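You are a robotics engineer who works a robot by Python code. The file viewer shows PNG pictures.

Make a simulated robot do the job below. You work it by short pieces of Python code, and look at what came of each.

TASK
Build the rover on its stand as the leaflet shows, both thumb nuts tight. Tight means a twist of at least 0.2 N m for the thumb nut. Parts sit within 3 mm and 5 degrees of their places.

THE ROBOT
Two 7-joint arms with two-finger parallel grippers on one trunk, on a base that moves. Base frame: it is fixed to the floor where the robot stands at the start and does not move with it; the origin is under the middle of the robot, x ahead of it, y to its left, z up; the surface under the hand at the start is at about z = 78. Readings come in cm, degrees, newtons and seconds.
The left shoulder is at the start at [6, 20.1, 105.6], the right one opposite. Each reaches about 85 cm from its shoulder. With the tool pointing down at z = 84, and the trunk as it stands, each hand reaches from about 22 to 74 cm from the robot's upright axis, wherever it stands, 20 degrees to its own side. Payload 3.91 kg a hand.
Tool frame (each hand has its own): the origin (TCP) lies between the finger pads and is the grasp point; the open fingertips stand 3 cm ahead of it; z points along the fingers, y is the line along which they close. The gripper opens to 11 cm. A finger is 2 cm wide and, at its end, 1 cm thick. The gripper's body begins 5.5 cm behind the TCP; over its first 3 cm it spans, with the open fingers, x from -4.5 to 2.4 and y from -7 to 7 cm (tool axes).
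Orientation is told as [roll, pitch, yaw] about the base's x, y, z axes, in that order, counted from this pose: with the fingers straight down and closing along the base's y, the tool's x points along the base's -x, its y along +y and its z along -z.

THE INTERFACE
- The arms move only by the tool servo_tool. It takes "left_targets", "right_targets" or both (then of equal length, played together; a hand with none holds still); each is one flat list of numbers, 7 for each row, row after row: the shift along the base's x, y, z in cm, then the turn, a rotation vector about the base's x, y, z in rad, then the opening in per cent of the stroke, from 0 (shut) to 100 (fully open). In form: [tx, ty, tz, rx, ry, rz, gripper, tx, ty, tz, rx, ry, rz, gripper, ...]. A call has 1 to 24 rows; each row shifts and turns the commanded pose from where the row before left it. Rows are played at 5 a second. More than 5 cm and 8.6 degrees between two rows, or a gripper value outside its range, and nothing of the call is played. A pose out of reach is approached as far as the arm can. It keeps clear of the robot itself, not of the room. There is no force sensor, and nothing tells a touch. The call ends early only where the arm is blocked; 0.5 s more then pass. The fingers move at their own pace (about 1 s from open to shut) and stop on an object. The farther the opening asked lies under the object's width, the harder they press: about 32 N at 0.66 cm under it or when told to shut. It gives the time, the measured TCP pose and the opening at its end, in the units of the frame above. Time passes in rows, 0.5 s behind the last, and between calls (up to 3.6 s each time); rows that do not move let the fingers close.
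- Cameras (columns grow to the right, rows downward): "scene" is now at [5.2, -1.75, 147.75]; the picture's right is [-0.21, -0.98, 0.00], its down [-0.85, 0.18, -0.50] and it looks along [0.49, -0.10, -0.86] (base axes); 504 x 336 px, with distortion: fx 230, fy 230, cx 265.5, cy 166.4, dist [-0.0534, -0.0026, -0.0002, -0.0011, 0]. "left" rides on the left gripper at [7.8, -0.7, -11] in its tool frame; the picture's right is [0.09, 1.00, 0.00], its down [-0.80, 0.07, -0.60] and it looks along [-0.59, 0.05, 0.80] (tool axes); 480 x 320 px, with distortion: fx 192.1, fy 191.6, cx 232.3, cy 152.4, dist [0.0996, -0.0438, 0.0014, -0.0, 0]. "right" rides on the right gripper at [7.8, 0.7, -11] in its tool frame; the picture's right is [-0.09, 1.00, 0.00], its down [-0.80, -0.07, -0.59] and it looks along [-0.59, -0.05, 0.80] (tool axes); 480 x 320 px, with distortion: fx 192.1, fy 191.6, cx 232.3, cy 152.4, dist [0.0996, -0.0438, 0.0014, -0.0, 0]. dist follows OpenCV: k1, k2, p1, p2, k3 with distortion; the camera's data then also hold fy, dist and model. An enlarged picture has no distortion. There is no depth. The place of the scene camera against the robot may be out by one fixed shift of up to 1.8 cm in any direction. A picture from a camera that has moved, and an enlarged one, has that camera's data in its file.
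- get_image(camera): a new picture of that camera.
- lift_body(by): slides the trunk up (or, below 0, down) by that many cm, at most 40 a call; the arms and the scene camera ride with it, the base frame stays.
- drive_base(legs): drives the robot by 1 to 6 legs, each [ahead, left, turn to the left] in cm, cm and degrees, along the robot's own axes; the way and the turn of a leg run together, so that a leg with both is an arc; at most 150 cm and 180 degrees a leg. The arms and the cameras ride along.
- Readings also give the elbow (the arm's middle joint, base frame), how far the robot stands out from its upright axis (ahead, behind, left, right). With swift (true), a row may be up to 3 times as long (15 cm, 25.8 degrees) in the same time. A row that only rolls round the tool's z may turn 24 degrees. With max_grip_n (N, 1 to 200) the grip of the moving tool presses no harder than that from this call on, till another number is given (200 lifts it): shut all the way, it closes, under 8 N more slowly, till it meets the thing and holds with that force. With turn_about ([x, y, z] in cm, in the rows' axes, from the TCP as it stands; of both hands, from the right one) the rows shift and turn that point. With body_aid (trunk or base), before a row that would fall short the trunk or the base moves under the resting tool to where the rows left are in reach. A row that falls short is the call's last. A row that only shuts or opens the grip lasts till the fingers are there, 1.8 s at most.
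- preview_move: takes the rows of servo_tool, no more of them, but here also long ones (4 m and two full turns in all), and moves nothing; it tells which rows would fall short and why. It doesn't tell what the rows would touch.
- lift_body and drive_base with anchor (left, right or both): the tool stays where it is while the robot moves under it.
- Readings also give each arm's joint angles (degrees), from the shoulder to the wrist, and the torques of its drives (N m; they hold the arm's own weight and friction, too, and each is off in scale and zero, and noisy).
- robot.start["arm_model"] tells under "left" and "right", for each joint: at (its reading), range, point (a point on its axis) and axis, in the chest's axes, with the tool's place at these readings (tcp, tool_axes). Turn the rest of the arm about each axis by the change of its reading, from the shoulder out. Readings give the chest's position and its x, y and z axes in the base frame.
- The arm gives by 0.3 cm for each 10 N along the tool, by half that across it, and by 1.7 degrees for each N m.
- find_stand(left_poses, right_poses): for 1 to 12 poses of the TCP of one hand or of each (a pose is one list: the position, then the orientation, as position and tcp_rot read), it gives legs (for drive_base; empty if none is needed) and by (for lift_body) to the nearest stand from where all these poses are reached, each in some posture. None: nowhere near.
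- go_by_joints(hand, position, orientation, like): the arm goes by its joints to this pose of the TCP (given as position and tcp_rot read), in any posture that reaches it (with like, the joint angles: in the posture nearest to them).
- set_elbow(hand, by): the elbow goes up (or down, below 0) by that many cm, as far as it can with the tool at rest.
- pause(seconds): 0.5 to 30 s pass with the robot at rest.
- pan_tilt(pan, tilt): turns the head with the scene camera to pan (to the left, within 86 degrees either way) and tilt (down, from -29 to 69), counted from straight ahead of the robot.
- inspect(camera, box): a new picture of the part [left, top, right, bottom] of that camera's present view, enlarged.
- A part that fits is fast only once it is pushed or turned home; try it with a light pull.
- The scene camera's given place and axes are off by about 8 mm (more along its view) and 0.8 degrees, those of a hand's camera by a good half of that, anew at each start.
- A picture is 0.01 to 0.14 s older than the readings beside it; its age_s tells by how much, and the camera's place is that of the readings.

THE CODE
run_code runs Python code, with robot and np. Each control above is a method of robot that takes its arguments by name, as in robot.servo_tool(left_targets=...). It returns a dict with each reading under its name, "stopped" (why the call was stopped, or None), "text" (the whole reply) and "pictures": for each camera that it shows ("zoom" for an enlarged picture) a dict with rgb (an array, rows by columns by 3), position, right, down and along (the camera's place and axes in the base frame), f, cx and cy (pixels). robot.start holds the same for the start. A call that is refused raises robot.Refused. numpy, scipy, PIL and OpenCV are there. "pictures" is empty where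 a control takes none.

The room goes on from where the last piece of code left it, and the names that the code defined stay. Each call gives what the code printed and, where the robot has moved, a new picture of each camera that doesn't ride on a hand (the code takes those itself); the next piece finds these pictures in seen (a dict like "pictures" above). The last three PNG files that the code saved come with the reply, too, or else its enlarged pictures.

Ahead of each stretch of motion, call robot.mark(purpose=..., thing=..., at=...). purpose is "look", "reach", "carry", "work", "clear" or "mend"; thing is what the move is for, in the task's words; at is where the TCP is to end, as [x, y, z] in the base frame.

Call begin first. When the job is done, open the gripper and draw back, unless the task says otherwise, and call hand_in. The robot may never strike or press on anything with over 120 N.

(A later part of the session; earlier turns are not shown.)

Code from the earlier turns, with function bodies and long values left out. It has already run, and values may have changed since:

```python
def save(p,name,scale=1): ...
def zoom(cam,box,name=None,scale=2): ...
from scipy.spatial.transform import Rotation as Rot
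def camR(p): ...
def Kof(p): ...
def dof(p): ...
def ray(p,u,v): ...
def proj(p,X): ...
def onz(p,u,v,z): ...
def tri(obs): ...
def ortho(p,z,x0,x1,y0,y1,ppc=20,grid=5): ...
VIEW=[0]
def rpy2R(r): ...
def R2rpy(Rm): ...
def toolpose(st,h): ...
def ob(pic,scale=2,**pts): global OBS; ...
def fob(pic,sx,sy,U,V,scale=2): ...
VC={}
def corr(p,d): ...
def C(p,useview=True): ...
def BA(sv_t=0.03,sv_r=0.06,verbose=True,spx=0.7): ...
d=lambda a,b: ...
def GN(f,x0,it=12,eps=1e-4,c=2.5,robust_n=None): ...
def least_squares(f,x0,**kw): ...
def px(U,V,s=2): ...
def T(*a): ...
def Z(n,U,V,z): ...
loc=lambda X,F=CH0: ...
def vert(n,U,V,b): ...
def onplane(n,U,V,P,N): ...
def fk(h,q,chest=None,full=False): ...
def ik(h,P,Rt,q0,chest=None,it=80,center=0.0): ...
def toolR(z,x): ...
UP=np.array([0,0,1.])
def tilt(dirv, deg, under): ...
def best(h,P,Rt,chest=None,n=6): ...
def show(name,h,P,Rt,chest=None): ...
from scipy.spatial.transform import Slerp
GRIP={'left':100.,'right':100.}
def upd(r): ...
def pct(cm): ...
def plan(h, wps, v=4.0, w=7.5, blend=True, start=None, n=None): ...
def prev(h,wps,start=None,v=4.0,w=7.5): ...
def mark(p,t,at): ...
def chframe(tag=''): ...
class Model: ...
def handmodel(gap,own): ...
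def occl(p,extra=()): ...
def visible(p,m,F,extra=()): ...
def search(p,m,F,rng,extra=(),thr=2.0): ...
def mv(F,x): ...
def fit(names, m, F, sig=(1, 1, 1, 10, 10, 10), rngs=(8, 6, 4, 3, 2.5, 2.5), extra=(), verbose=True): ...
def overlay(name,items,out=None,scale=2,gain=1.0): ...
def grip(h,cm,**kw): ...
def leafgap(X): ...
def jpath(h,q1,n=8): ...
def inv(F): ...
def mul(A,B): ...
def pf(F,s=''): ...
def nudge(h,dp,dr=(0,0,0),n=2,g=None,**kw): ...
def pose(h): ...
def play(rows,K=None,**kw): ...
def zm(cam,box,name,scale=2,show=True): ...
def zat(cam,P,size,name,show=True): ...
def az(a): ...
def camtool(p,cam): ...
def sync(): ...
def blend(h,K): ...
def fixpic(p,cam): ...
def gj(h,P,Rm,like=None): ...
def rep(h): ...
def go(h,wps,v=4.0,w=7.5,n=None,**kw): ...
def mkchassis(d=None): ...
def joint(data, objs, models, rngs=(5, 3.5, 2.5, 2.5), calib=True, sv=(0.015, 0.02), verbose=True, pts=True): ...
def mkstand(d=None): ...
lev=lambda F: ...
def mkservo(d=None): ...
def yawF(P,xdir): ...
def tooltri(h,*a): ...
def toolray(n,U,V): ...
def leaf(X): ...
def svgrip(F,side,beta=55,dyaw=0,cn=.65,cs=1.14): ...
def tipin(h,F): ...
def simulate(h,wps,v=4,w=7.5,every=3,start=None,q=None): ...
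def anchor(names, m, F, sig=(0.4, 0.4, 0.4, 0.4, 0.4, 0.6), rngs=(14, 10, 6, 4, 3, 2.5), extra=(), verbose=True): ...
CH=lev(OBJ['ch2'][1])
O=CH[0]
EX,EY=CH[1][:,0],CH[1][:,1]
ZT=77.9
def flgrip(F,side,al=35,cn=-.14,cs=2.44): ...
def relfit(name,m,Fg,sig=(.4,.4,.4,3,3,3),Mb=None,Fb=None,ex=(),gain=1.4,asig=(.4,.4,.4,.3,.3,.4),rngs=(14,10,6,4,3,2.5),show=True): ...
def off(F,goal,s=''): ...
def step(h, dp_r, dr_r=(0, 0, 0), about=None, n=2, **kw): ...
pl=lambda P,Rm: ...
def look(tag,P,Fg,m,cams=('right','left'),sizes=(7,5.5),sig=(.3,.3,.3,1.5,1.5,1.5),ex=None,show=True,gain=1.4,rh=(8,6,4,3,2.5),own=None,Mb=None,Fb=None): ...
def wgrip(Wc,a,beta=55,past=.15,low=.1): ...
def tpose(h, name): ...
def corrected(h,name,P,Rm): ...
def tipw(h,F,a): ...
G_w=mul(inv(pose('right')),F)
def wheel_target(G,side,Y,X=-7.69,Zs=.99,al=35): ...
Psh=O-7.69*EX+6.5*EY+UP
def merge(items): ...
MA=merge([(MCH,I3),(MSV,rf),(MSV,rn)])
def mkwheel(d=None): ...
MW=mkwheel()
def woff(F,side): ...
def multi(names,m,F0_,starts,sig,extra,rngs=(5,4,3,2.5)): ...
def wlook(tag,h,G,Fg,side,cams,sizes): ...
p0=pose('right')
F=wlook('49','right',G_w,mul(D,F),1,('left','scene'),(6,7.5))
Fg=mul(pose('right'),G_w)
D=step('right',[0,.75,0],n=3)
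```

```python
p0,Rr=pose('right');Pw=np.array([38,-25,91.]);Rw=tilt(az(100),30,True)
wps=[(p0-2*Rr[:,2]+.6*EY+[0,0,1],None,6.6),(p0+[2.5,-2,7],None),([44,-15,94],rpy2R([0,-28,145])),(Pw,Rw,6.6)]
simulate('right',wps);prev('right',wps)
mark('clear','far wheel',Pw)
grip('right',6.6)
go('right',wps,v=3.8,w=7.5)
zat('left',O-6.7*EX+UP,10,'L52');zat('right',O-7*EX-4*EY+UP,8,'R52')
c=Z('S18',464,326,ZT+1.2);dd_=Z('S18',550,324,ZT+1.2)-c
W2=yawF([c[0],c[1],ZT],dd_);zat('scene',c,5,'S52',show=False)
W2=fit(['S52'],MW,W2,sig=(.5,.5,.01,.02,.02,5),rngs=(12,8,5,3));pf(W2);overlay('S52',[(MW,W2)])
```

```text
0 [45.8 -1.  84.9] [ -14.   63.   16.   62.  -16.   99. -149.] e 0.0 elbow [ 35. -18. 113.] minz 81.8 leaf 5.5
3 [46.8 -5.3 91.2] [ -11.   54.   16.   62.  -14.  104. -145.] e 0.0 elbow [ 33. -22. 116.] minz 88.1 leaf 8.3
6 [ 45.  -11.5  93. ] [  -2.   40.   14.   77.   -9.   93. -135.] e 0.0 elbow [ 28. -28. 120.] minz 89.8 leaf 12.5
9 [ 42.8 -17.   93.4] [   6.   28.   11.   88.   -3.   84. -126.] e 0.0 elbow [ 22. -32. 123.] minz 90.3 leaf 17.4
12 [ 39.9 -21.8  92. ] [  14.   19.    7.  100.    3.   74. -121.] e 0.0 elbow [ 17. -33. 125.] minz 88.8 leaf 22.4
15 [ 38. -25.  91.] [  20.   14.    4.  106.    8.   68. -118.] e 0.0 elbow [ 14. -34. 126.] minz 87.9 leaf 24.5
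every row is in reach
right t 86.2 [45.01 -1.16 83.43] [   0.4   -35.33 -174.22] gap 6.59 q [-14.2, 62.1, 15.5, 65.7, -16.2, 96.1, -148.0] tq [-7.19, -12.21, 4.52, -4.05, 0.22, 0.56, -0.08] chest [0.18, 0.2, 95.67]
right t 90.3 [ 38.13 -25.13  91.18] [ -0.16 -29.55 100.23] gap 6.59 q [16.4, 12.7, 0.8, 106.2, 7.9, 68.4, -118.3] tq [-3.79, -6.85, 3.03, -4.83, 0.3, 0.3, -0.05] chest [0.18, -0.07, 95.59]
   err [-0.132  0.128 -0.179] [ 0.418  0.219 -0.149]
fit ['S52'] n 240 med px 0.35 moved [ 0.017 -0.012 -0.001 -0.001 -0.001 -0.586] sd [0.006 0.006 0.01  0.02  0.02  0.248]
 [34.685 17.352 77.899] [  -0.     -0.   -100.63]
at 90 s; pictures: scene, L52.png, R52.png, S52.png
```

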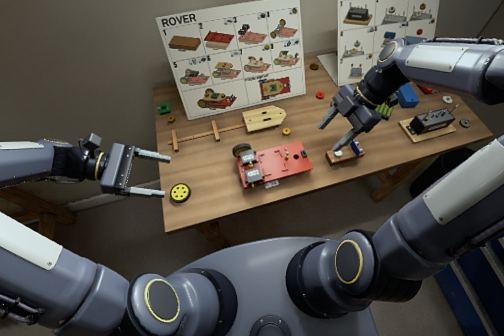

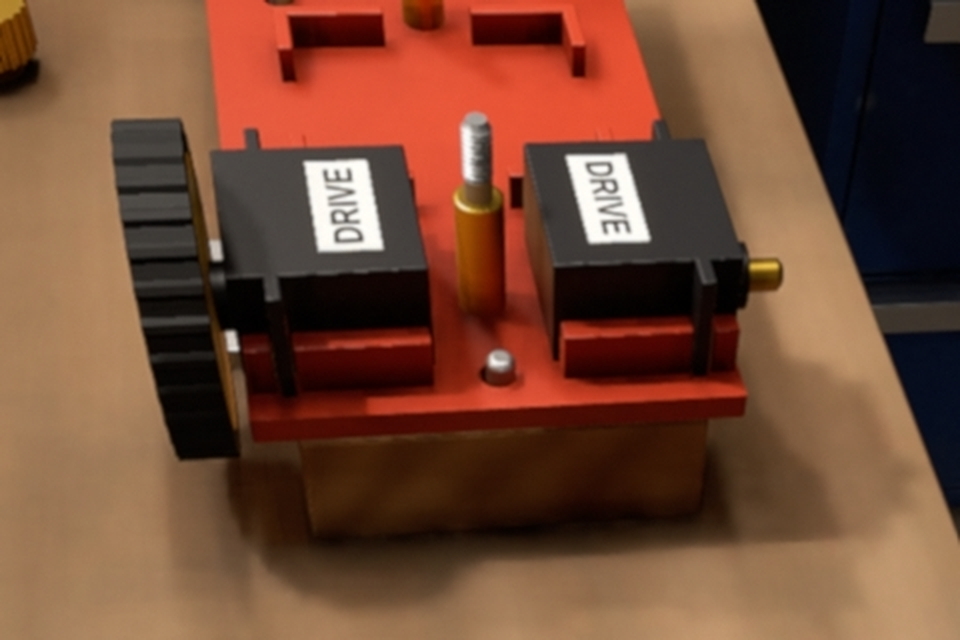

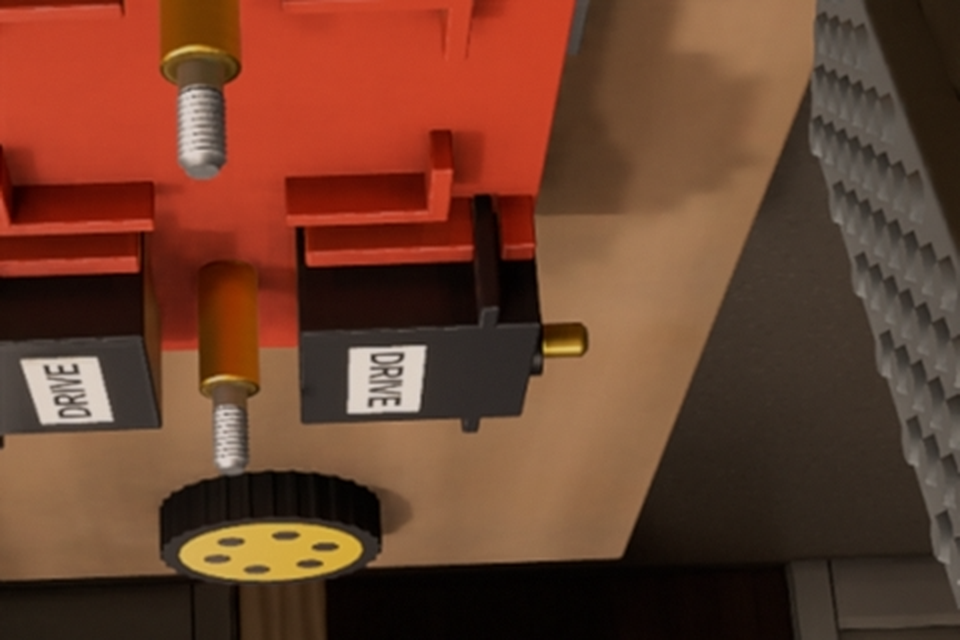

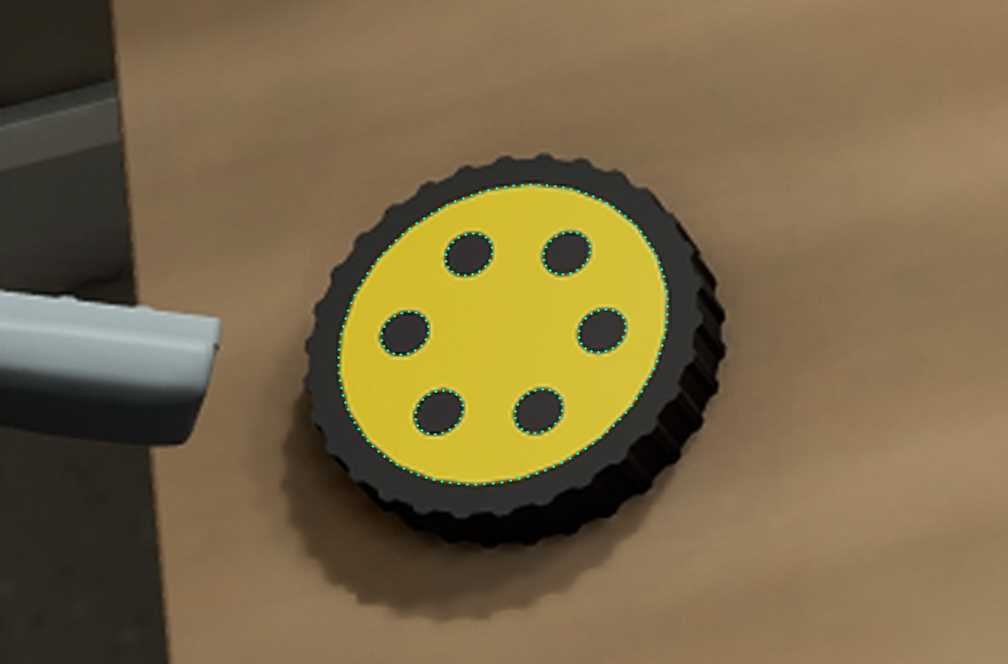

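```python
AZW=255;Pg,Rg=wgrip(W2[0],AZW,low=.15)
mark('reach','near wheel',Pg)
go('left',[(Pg-2.5*Rg[:,2]+[0,0,1.0],Rg,6.5)],v=2.4,w=4)
zat('left',W2[0]+UP,6.5,'L53',show=False)
F=fit(['L53'],MW,W2,sig=(.5,.5,.15,.2,.2,3),rngs=(20,14,8,6,4,3));pf(F);overlay('L53',[(MW,F)],gain=1.2)
```

```text
left t 93.1 [35.43 20.77 83.21] [ 0.34 54.88 75.23] gap 6.55 q [17.4, 31.1, -10.2, 109.1, 29.4, 71.8, 32.6] tq [-4.53, -12.18, 1.35, -3.14, 0.54, 0.73, 0.07] chest [0.19, -0.07, 95.59]
   err [ 0.218  0.174 -0.282] [-0.17  -0.155  0.05 ]
fit ['L53'] n 240 med px 0.18 moved [-0.072 -0.049  0.193 -0.026 -0.027 -0.041] sd [0.016 0.005 0.028 0.183 0.182 0.228]
 [34.65  17.431 78.092] [  -0.03   -0.03 -100.67]
at 93 s; pictures: scene, L53.png
```

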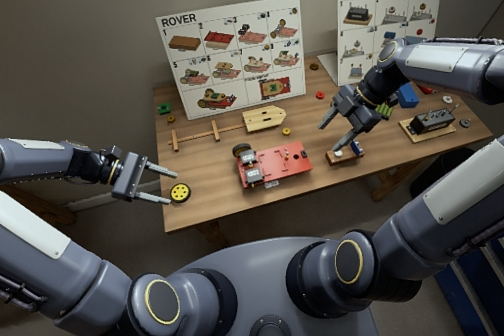

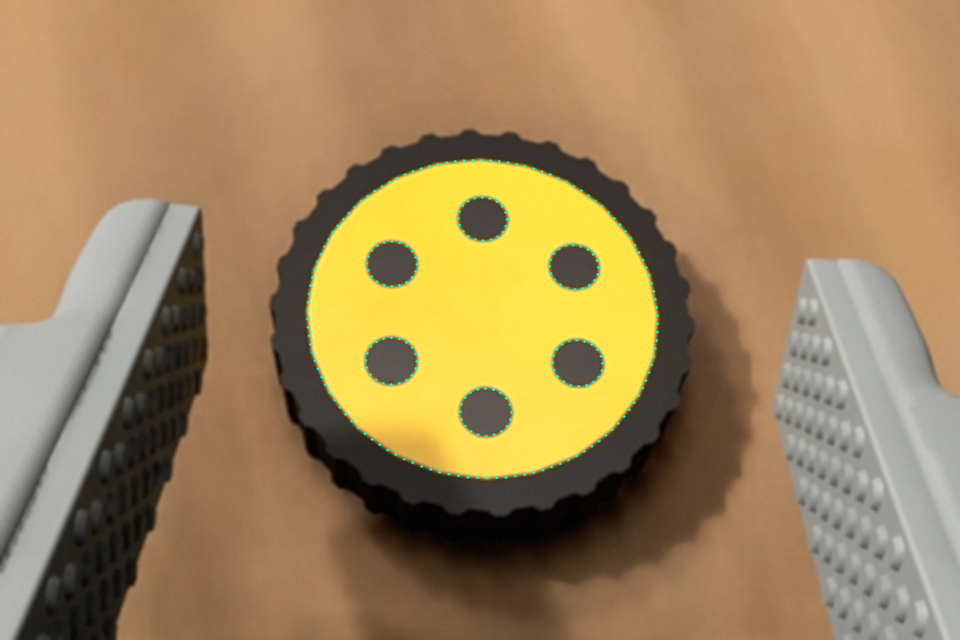

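```python
W2=lev(F);Pg,Rg=wgrip(W2[0],AZW,low=.05)
go('left',[(Pg-1.0*Rg[:,2]+[0,0,.3],Rg),(Pg,Rg)],v=1.3)
zat('left',W2[0]+UP,5.5,'L54',show=False)
F=fit(['L54'],MW,W2,sig=(.5,.5,.3,.2,.2,2),rngs=(16,12,8,6,4,3));pf(F);overlay('L54',[(MW,F)],gain=1.2);print(tipw('left',F,AZW))
```

```text
left t 94.4 [35.21 19.33 80.61] [-0.46 55.35 74.42] gap 6.56 q [17.9, 35.0, -9.1, 110.6, 31.4, 67.3, 29.7] tq [-4.89, -12.03, 1.43, -2.8, 0.43, 0.45, 0.02] chest [0.18, -0.06, 95.59]
   err [-0.126 -0.28  -0.015] [0.408 0.163 0.199]
fit ['L54'] n 240 med px 0.28 moved [-0.09  -0.009 -0.074 -0.014  0.017 -0.148] sd [0.012 0.005 0.022 0.178 0.179 0.201]
 [34.658 17.522 78.018] [  -0.01    0.02 -100.82]
[array([1.04, 0.06, 1.73]), array([-0.05,  0.07,  0.15])]
at 94 s; pictures: scene, L54.png
```

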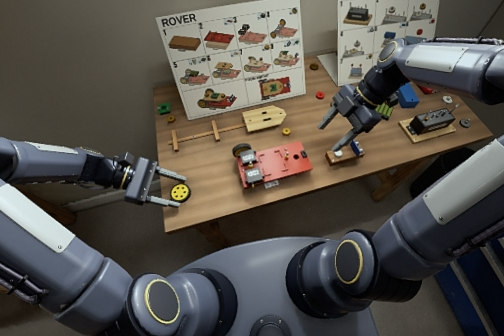

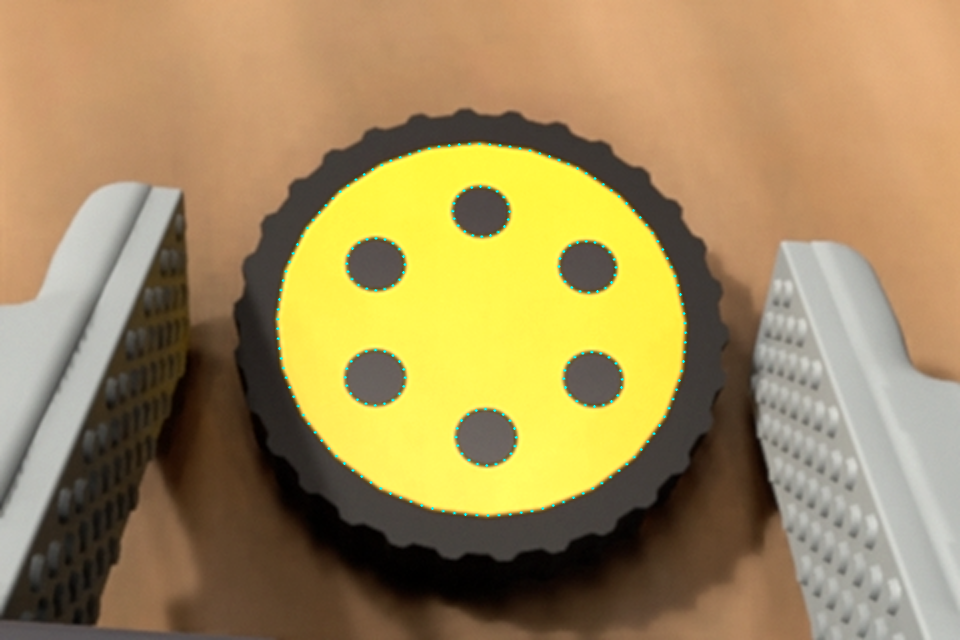

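```python
play({'left':np.array([np.r_[az(AZW)*.2-UP*.08,0,0,0,GRIP['left']],np.r_[np.zeros(6),GRIP['left']],np.r_[np.zeros(6),0]])});rep('left')
zat('left',W2[0]+UP,5.5,'L55',show=False)
F=fit(['L55'],MW,F,sig=(.5,.5,.3,3,3,2),rngs=(12,8,6,4,3));print(tipw('left',F,AZW));G_w2=mul(inv(pose('left')),F);pf(G_w2,'in tool')
p0,Rr=pose('left');Pt,Rt=wheel_target(G_w2,-1,7.2,X=-7.73,Zs=1.02);print(Pt,R2rpy(Rt))
mark('carry','near wheel',Pt+1.9*EY)
go('left',[(p0+[0,0,2.5],None)],v=1.5)
Fg=mul(pose('left'),G_w2);zat('left',Fg[0]+UP,5.5,'L56',show=False)
F=fit(['L56'],MW,Fg,sig=(.5,.5,.3,3,3,2),rngs=(12,8,6,4,3));G_w2=mul(inv(pose('left')),F);pf(G_w2,'in tool');overlay('L56',[(MW,F)],gain=1.2)
p0,Rr=pose('left');sl=Slerp([0,1],Rot.from_matrix([Rr,Rt]))
w3=[(p0+[-.5,-2,2.5],sl(.1).as_matrix()),([31,8,87.5],sl(.5).as_matrix()),(Pt+[0,1.8,2.8],sl(.93).as_matrix()),(Pt-.2*EY+[0,0,.8],Rt),(Pt,Rt)]
simulate('left',w3);prev('left',w3+[(Pt+2.4*EY,Rt)])
```

```text
left t 95.8 [35.12 19.01 80.51] [ 0.05 55.43 74.92] gap 5.48 q [17.7, 35.1, -9.1, 110.8, 31.5, 67.2, 30.0] tq [-4.23, -10.79, 1.05, -1.65, 0.02, 0.19, 0.07] chest [0.18, -0.07, 95.59]
fit ['L55'] n 240 med px 0.27 moved [ 0.238  0.044 -0.05  -0.065  0.017  0.368] sd [0.02  0.008 0.029 0.397 0.4   0.217]
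[array([ 1.14, -0.01,  1.68]), array([ 0.05, -0.  ,  0.1 ])]
in tool [-1.075 -0.005  2.914] [-173.32  -55.18   -8.19]
[27.317 -3.012 83.53 ] [ -0.    -34.546   5.553]
left t 97.0 [34.98 18.78 82.88] [ 0.17 55.44 75.05] gap 5.48 q [16.2, 31.2, -9.2, 111.5, 30.9, 69.3, 32.7] tq [-3.89, -11.92, 1.72, -2.65, 0.58, 0.81, 0.04] chest [0.18, -0.07, 95.59]
   err [0.144 0.229 0.128] 
fit ['L56'] n 240 med px 0.27 moved [ 0.004 -0.001 -0.006 -0.066 -0.027  0.   ] sd [0.02  0.008 0.029 0.395 0.397 0.216]
in tool [-1.078 -0.004  2.921] [-173.39  -55.16   -8.18]
0 [34.8 18.2 83.5] [ 14.  29.  -9. 113.  30.  68.  33.] e 0.0 elbow [ 22.  34. 122.] minz 80.8 leaf 16.3
3 [33.5 14.3 86. ] [  2.  19.  -6. 120.  21.  55.  38.] e 0.0 elbow [ 17.  31. 125.] minz 82.0 leaf 20.4
6 [31.8  9.9 87. ] [-14.  13.  -3. 128.   6.  42.  52.] e 0.0 elbow [ 13.  30. 127.] minz 82.4 leaf 24.9
9 [30.   5.6 87.2] [-35.  13.  -2. 132. -20.  34.  79.] e 0.0 elbow [ 12.  27. 128.] minz 82.7 leaf 29.4
12 [28.3  1.3 86.6] [-58.  21.  -5. 134. -47.  36. 109.] e 0.0 elbow [ 12.  21. 129.] minz 82.5 leaf 33.7
15 [27.1 -2.9 84.5] [-74.  35.  -7. 132. -64.  41. 128.] e 0.0 elbow [ 11.  12. 128.] minz 81.4 leaf 36.2
16 [27.3 -3.  83.5] [-75.  38.  -7. 132. -66.  40. 131.] e 0.0 elbow [ 11.  11. 128.] minz 80.5 leaf 35.7
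every row is in reach
at 97 s; pictures: scene, L56.png
```

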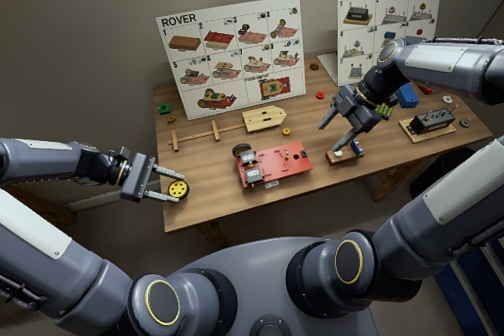

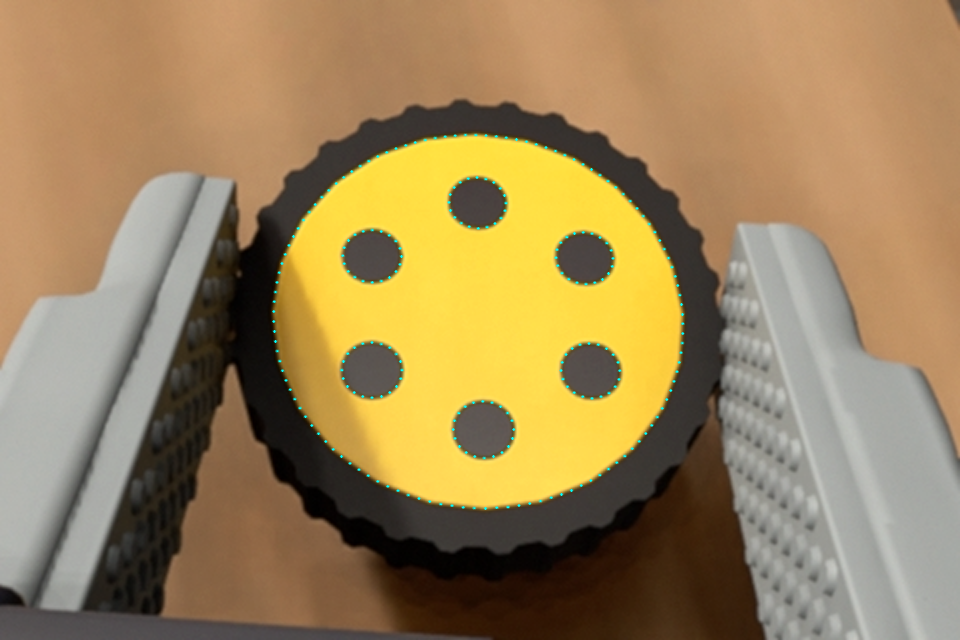

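```python
w3=[(p0+[-.5,-2,2.5],sl(.1).as_matrix()),([30.3,8,87.5],sl(.5).as_matrix()),(Pt+[-.7,1.8,2.8],sl(.93).as_matrix()),(Pt-.4*EY+[0,0,.8],Rt),(Pt,Rt)]
go('left',w3,v=2.6,w=5.5)
Psh=O-7.7*EX-6.5*EY+UP
zat('left',Psh+EX*.5,8,'L57');zat('right',Psh,6,'R57');zat('scene',Psh,7,'S57')
```

```text
left t 102.0 [27.5  -3.09 83.42] [ -0.25 -34.64   5.3 ] gap 5.48 q [-72.8, 37.5, -5.7, 132.4, -69.0, 40.2, 132.4] tq [-1.3, -8.1, 0.23, -3.52, -0.23, 0.45, 0.06] chest [0.13, -0.27, 95.69]
   err [-0.182  0.079  0.109] [0.194 0.108 0.398]
at 102 s; pictures: scene, L57.png, R57.png, S57.png
```

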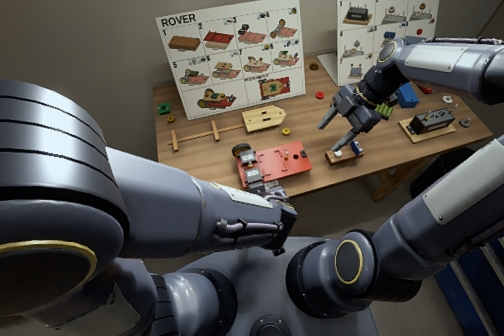

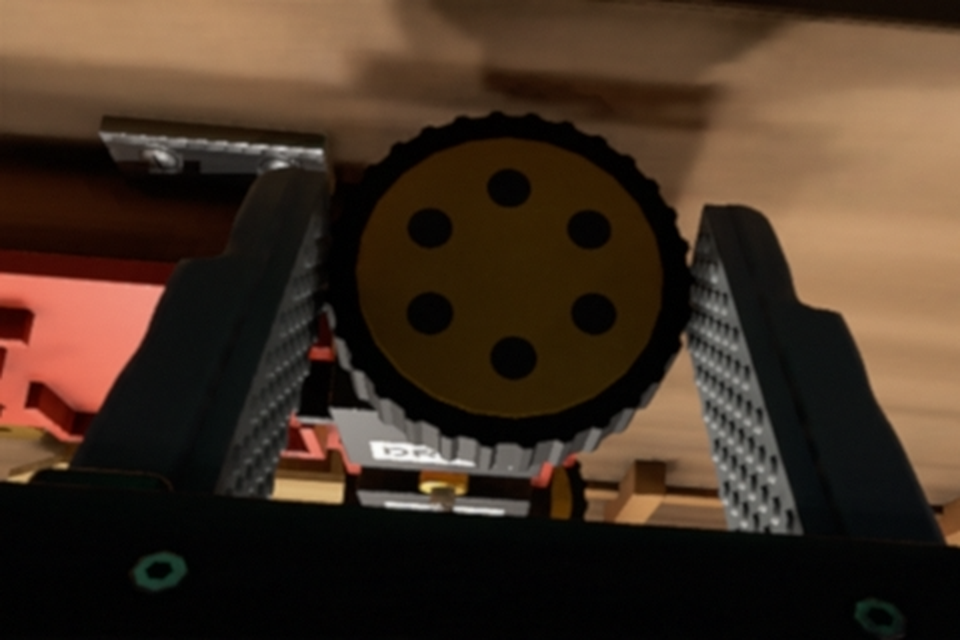

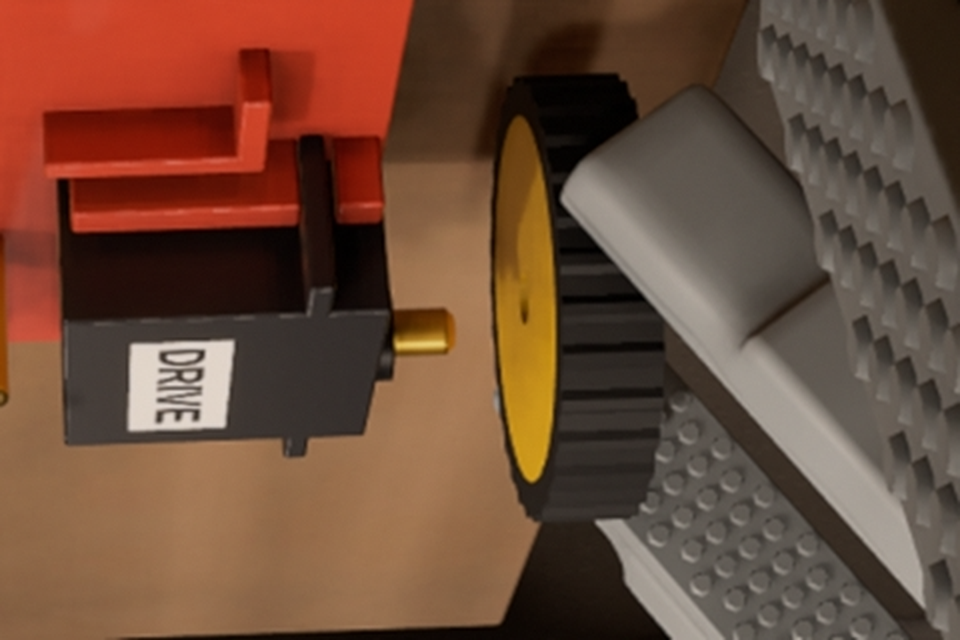

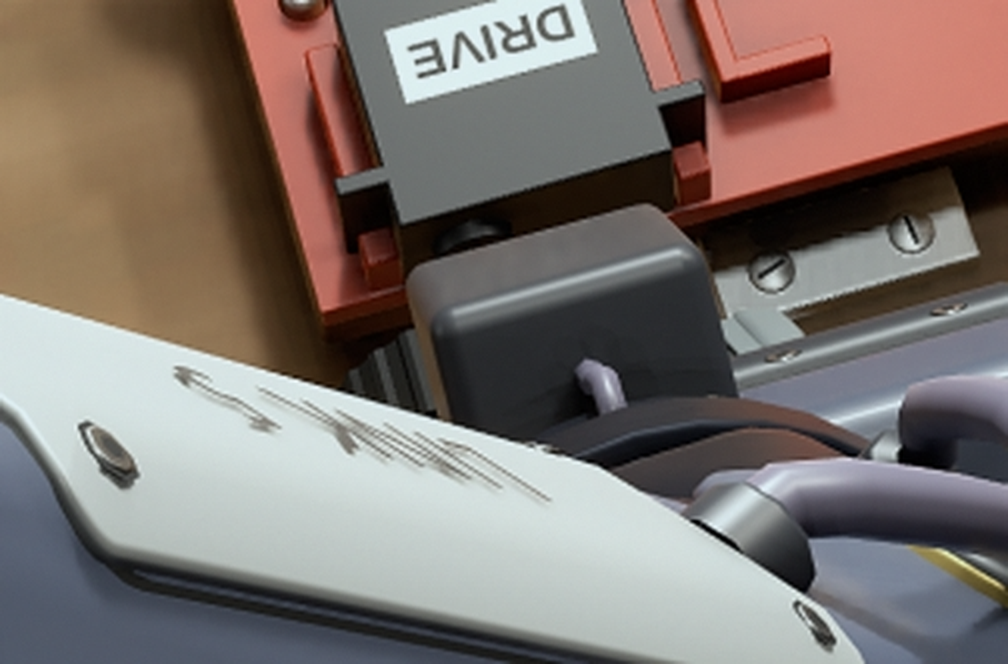

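```python
def wlook2(tag,Fg,G,show=True):
    nl,nr='L'+tag,'R'+tag
    zat('left',Psh+EX*2.5+EY*1,9,nl,show=False);zat('right',Psh+EY*1.2,6.5,nr,show=False)
    anchor([nr],MA,CH,sig=(.15,.3,.3,.15,.15,.2),extra=[(MW,Fg)],rngs=(16,12,8,6,4,3,2.5),verbose=False)
    Fw=fit([nl],MW,mul(pose('left'),G),sig=(.3,.3,.3,2,2,2),rngs=(6,4,3),verbose=False);q0=C(nl);pf(mul(inv(pose('left')),Fw),'in tool')
    anchor([nl],MA,CH,sig=(.3,.2,.3,.15,.15,.2),extra=[(MW,Fw)],rngs=(12,8,6,4,3,2.5),verbose=False);q1=C(nl)
    Fw=mul(mul((q1['position'],camR(q1)),inv((q0['position'],camR(q0)))),Fw);print('left only',end=' ');woff(Fw,-1);print(VC['left',VIEW[0]],VC['right',VIEW[0]])
    F=multi([nl,nr],MW,Fw,[(0,0,0),(0,.1,0),(0,-.1,0),(0,.2,-.1),(0,-.2,.1),(0,0,.12),(0,0,-.12)],(.3,.3,.3,.4,.4,.3),[(MA,CH)])
    if show:
        overlay(nl,[(MW,F),(MA,CH)],gain=2);overlay(nr,[(MW,F),(MA,CH)],gain=1.4)
    return F
F=wlook2('58',mul(pose('left'),G_w2),G_w2);dp,dr=woff(F,-1)
```

```text
in tool [-1.056 -0.006  2.875] [-173.38  -55.31   -8.26]
left only bore - tip [ 0.073 -0.899 -0.367] tilt [-0.08 -0.   -0.32]
[ 0.097 -0.138  0.194  0.311 -0.123 -0.214] [-0.033 -0.081  0.094 -0.063  0.011  0.054]
best score 354.1
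bore - tip [ 0.075 -0.901 -0.365] tilt [ 0.08  0.   -0.41]
at 102 s; pictures: L58.png, R58.png
```

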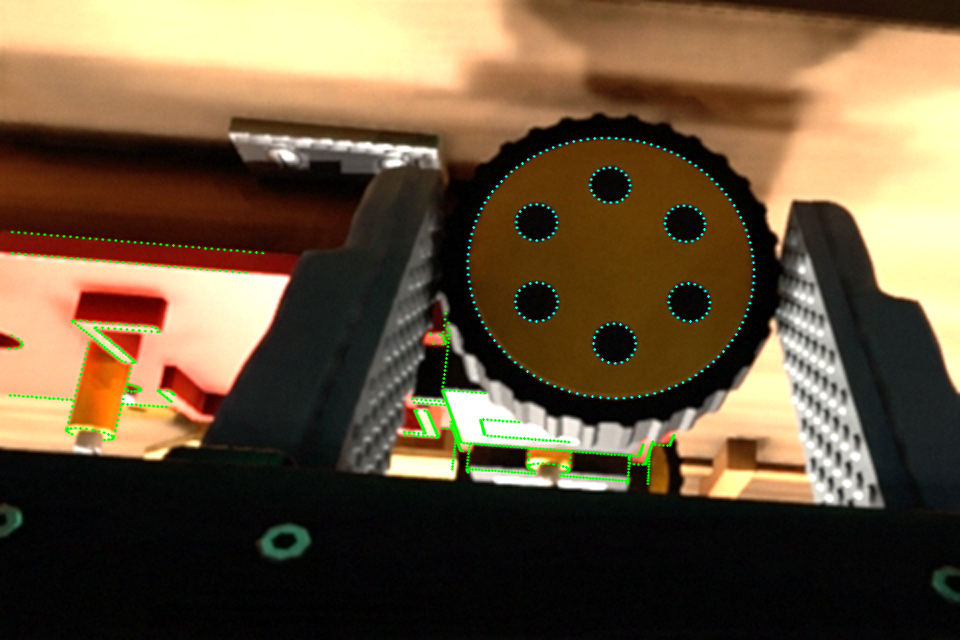

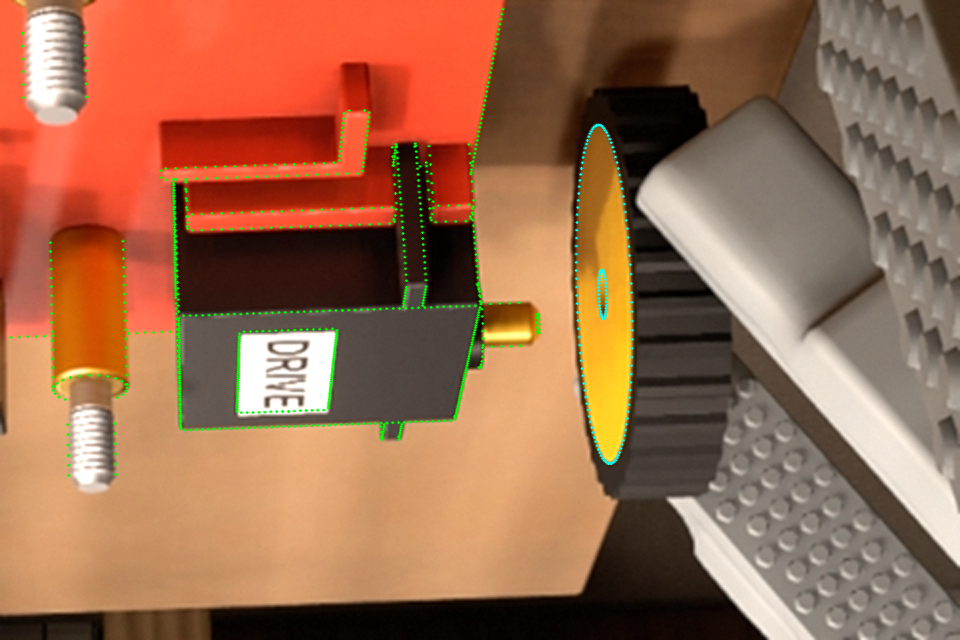

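```python
D=step('left',[-dp[0],-.25-dp[1],-dp[2]],[0,0,-dr[2]],about=F[0],n=3)
F=wlook2('59',mul(D,F),G_w2);dp,dr=woff(F,-1)
```

```text
left t 103.3 [28.01 -2.85 83.8 ] [ -0.11 -34.65   5.66] gap 5.48 q [-71.8, 36.8, -5.9, 131.9, -68.3, 40.6, 130.5] tq [-1.78, -8.27, -0.36, -3.58, -0.38, 0.3, 0.1] chest [0.14, -0.28, 95.69]
   asked [-0.056  0.651  0.365] moved [-0.186  0.536  0.384] [0.012 0.113 0.447]
in tool [-1.055 -0.005  2.867] [-173.46  -55.33   -8.2 ]
left only bore - tip [-0.015 -0.284  0.11 ] tilt [0.07 0.   0.04]
[-0.035 -0.078  0.235  0.169 -0.154  0.061] [-0.025 -0.096  0.133 -0.089 -0.007  0.068]
best score 321.1
bore - tip [-0.012 -0.308  0.114] tilt [0.02 0.   0.06]
at 103 s; pictures: scene, L59.png, R59.png
```

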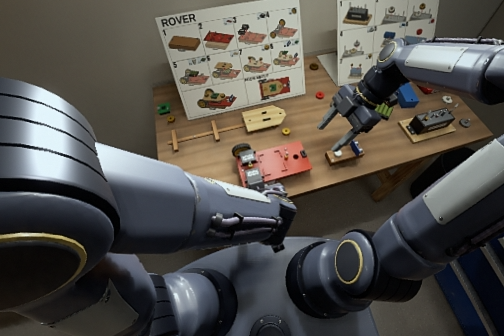

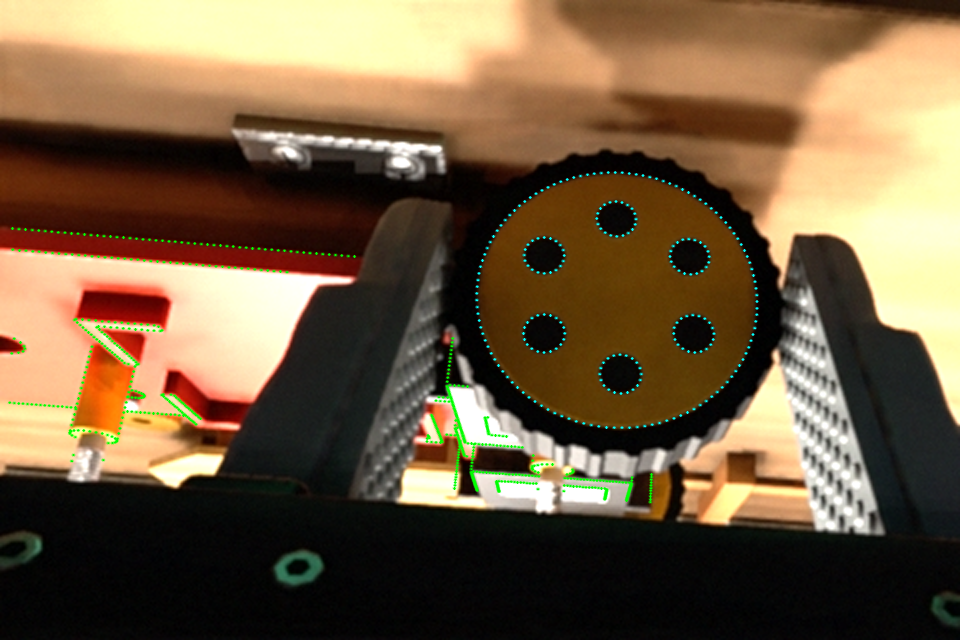

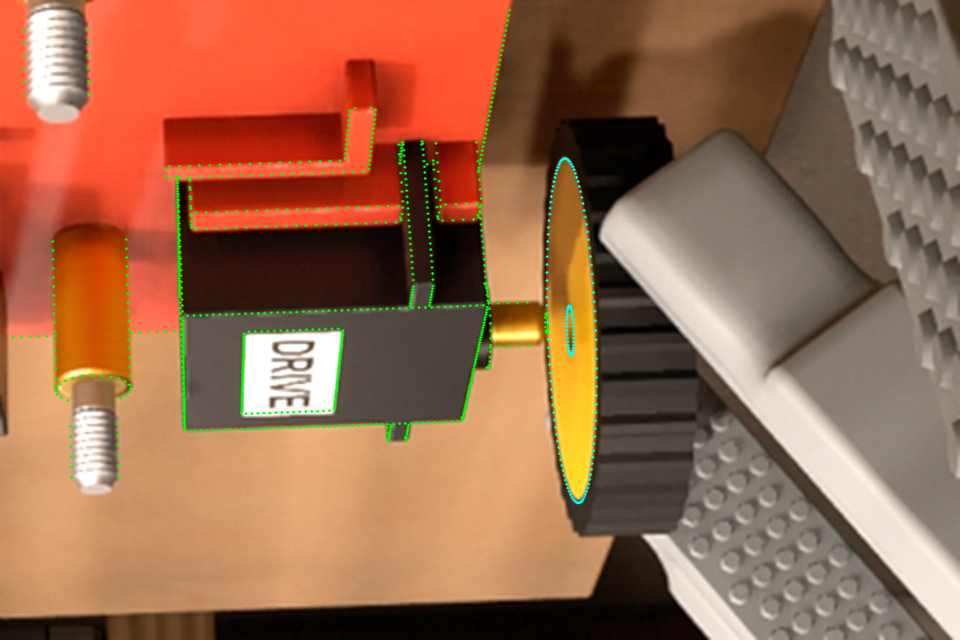

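```python
mark('work','near wheel',pose('left')[0]+1.2*EY)
p0=pose('left')
play({'left':np.array([np.r_[-UP*.13+EY*.15,0,0,0,0],np.r_[EY*.2,0,0,0,0],np.r_[EY*.3,0,0,0,0]])});rep('left');D=mul(pose('left'),inv(p0));print(CH[1].T@(pose('left')[0]-p0[0]))
F=wlook2('60',mul(D,F),G_w2);dp,dr=woff(F,-1)
```

```text
left t 104.4 [28.88 -2.67 83.74] [ -0.04 -34.61   5.66] gap 5.48 q [-71.0, 36.9, -6.5, 131.6, -69.1, 40.0, 130.1] tq [-2.1, -8.03, -0.44, -3.46, -0.37, 0.28, 0.07] chest [0.14, -0.28, 95.69]
[-0.096  0.879 -0.068]
in tool [-1.05  -0.007  2.859] [-173.55  -55.33   -8.13]
left only bore - tip [-0.042  0.377  0.015] tilt [0.07 0.   0.27]
[-0.132 -0.192  0.042  0.118 -0.002 -0.011] [-0.045 -0.067  0.093 -0.037  0.044 -0.084]
best score 299.5
bore - tip [-0.037  0.354  0.022] tilt [0.14 0.   0.15]
at 104 s; pictures: scene, L60.png, R60.png
```

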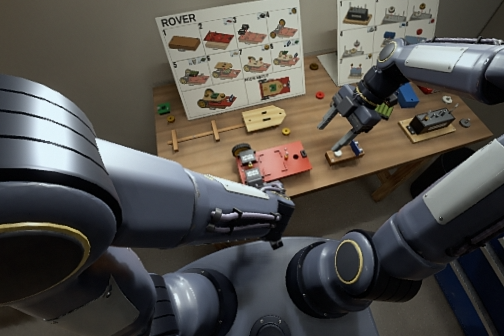

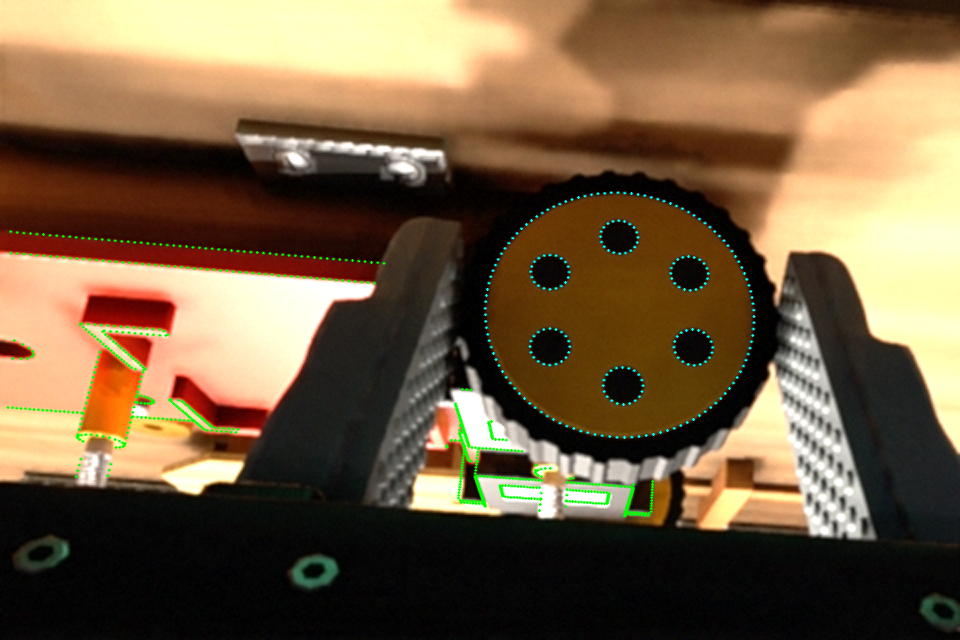

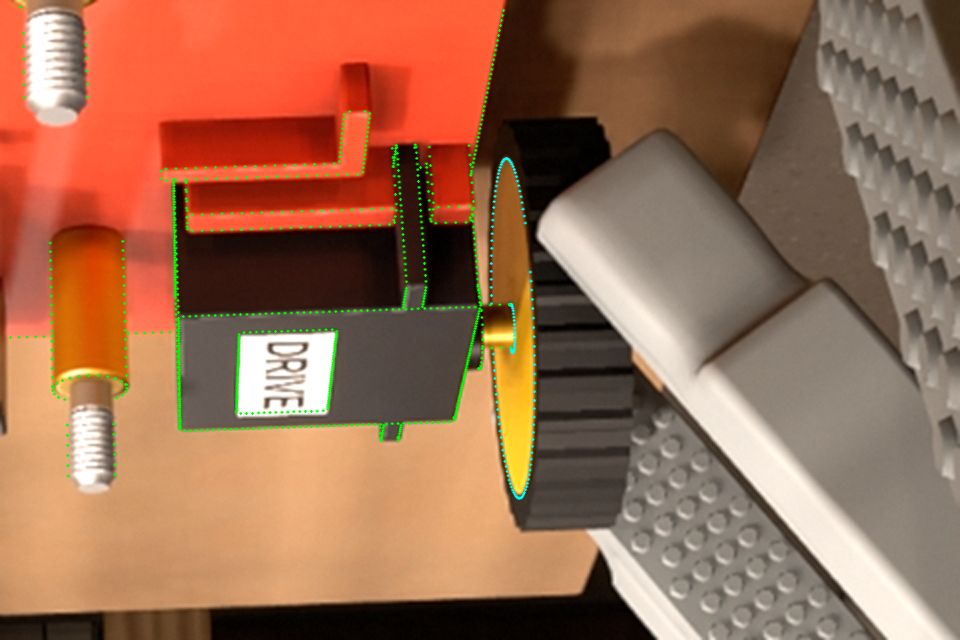

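```python
D=step('left',[0,.98,0],n=5)
zat('right',Psh+EY*1.2,6.5,'R61')
F=wlook2('62',mul(D,F),G_w2,show=False);dp,dr=woff(F,-1)
```

```text
!! deviation left [-0.715 -0.034  0.054]
left t 105.6 [29.22 -2.77 83.75] [ -0.16 -34.25   5.34] gap 5.48 q [-69.8, 36.6, -6.8, 131.3, -69.3, 39.2, 128.4] tq [1.37, -9.74, -3.91, -5.68, -1.26, 2.1, 0.03] chest [0.01, -0.17, 95.6]
   asked [0.   0.98 0.  ] moved [0.129 0.333 0.019] [-0.363 -0.103 -0.385]
in tool [-1.041 -0.011  2.849] [-173.39  -55.3    -8.22]
left only bore - tip [-0.01   0.83   0.027] tilt [-0.34 -0.   -0.15]
[-0.035 -0.125  0.184  0.141  0.046 -0.026] [ 0.04  -0.193  0.064 -0.051  0.217 -0.164]
best score 288.7
bore - tip [-0.01   0.786  0.046] tilt [-0.32  0.    0.  ]
at 106 s; pictures: scene, R61.png
```

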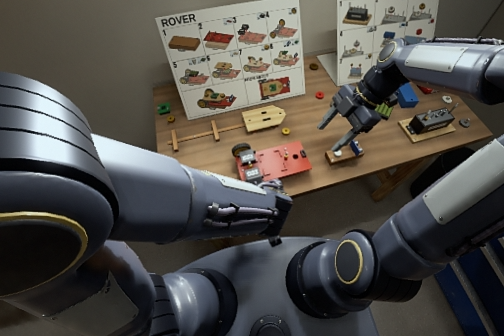

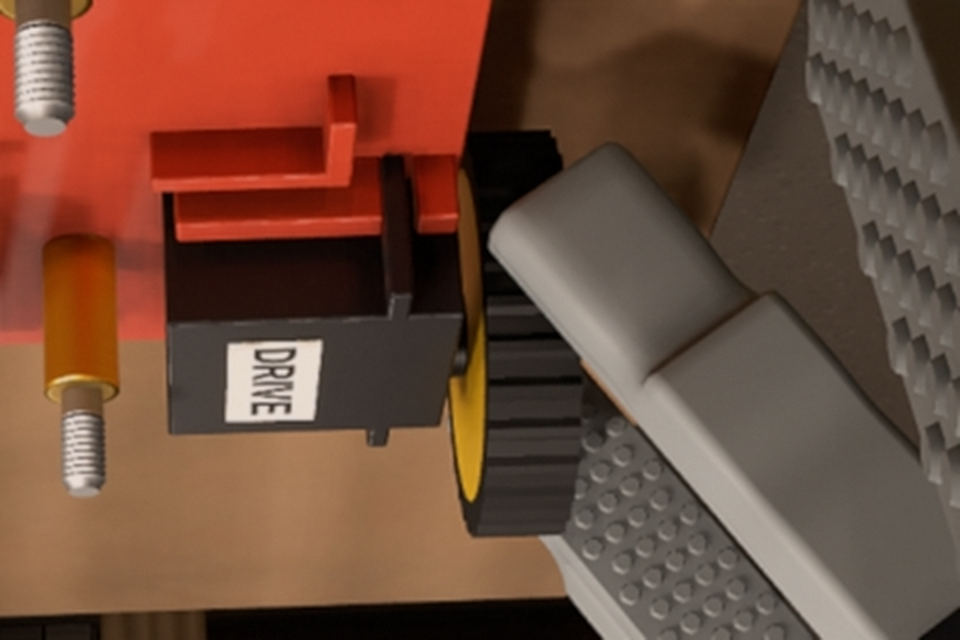

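```python
D=step('left',[0,-.8,0],n=3)
zat('right',Psh+EY*1.2,6.5,'R63')
zat('right',[37,-29,80],8,'R64');zat('scene',[37.5,-31.5,80],7,'S64')
```

```text
!! deviation left [0.833 0.306 0.075]
left t 106.5 [29.13 -2.65 83.59] [ -0.19 -34.58   5.59] gap 5.48 q [-70.4, 36.7, -6.8, 131.5, -69.5, 39.7, 129.4] tq [-2.06, -8.34, -0.22, -3.25, -0.3, 0.64, 0.1] chest [0.19, 0.0, 95.59]
   asked [-0.  -0.8  0. ] moved [-0.13  -0.078 -0.166] [ 0.337 -0.023  0.231]
at 107 s; pictures: scene, R63.png, R64.png, S64.png
```

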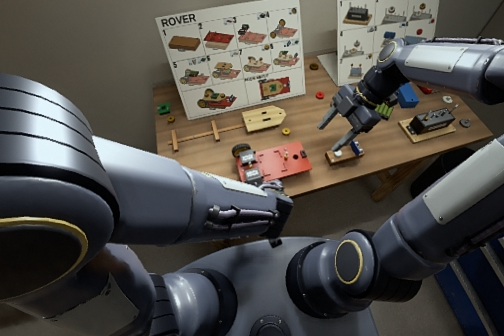

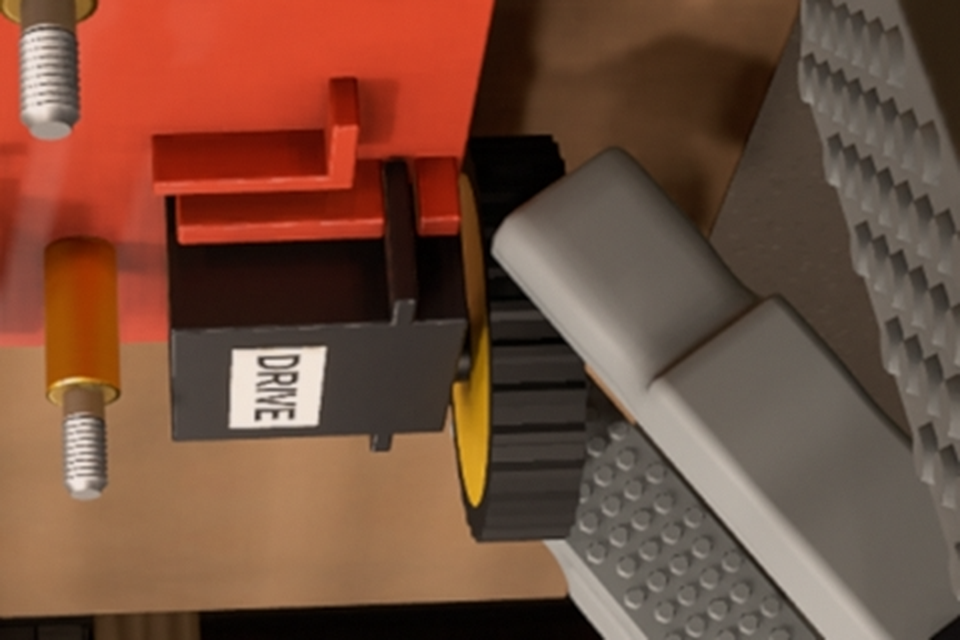

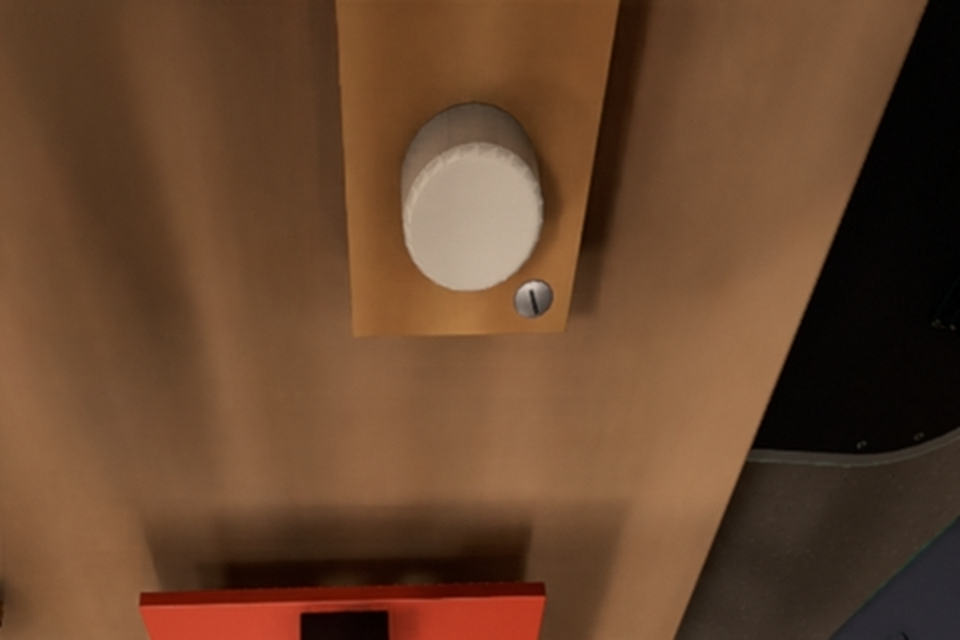

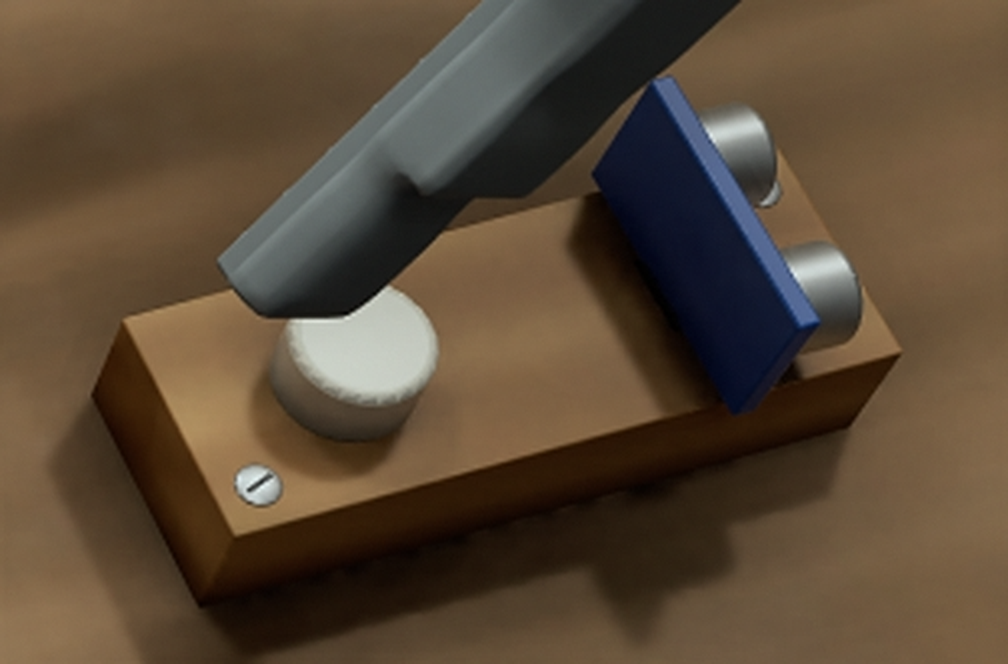

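```python
p0,Rr=pose('left');Pw=np.array([42,10,93.]);Rw=tilt(az(-97),28,True)
wps=[(p0-1.5*Rr[:,2]-.3*EY+[0,0,1.5],None,6.8),(p0+[0,1.5,7],rpy2R([0,-30,0])),([35,6,93],rpy2R([0,-25,-45]),9),(Pw,Rw,9.8)]
simulate('left',wps);prev('left',wps)
mark('clear','near wheel',Pw)
grip('left',6.7)
go('left',wps,v=3.8,w=7.5)
zat('left',O-3*EX+UP,11,'L65');zat('scene',O-2*EX+UP,13,'S65')
```

```text
0 [28.5 -2.7 85. ] [-71.  35.  -5. 131. -66.  42. 126.] e 0.0 elbow [ 12.  13. 128.] minz 82.0 leaf 35.3
3 [30.3  0.3 91.1] [-57.  16.  -1. 131. -53.  41.  85.] e 0.0 elbow [ 11.  24. 129.] minz 87.9 leaf 34.5
6 [33.2  3.8 92.3] [-40.   8.   0. 131. -37.  32.  35.] e 0.0 elbow [ 10.  29. 128.] minz 89.1 leaf 30.2
9 [36.1  6.6 93. ] [-23.   7.   2. 125. -10.  35. -23.] e 0.0 elbow [ 10.  30. 128.] minz 89.8 leaf 26.5
12 [39.   8.3 93. ] [-11.  12.   4. 116.   5.  44. -64.] e 0.0 elbow [ 13.  30. 127.] minz 89.8 leaf 22.9
15 [41.7  9.8 93. ] [ -4.  20.   7. 105.   7.  57. -88.] e 0.0 elbow [ 17.  30. 126.] minz 89.9 leaf 19.1
16 [42. 10. 93.] [ -3.  20.   7. 104.   7.  58. -90.] e 0.01 elbow [ 18.  30. 126.] minz 89.9 leaf 18.7
every row is in reach
left t 107.3 [29.1  -2.74 83.67] [ -0.08 -34.6    5.5 ] gap 6.65 q [-70.5, 36.8, -6.7, 131.5, -69.3, 39.8, 129.3] tq [-2.02, -8.1, -0.02, -4.03, -0.28, 0.32, 0.09] chest [0.17, 0.01, 95.59]
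left t 111.1 [41.95 10.22 93.  ] [ -0.19 -28.22 -96.73] gap 9.77 q [-4.7, 19.7, 4.7, 103.9, 8.0, 58.6, -91.4] tq [-4.22, -10.57, 2.3, -5.19, 0.41, -0.16, 0.12] chest [0.19, -0.11, 95.56]
   err [ 0.047 -0.222 -0.004] [ 0.201 -0.197 -0.177]
at 111 s; pictures: scene, L65.png, S65.png
```

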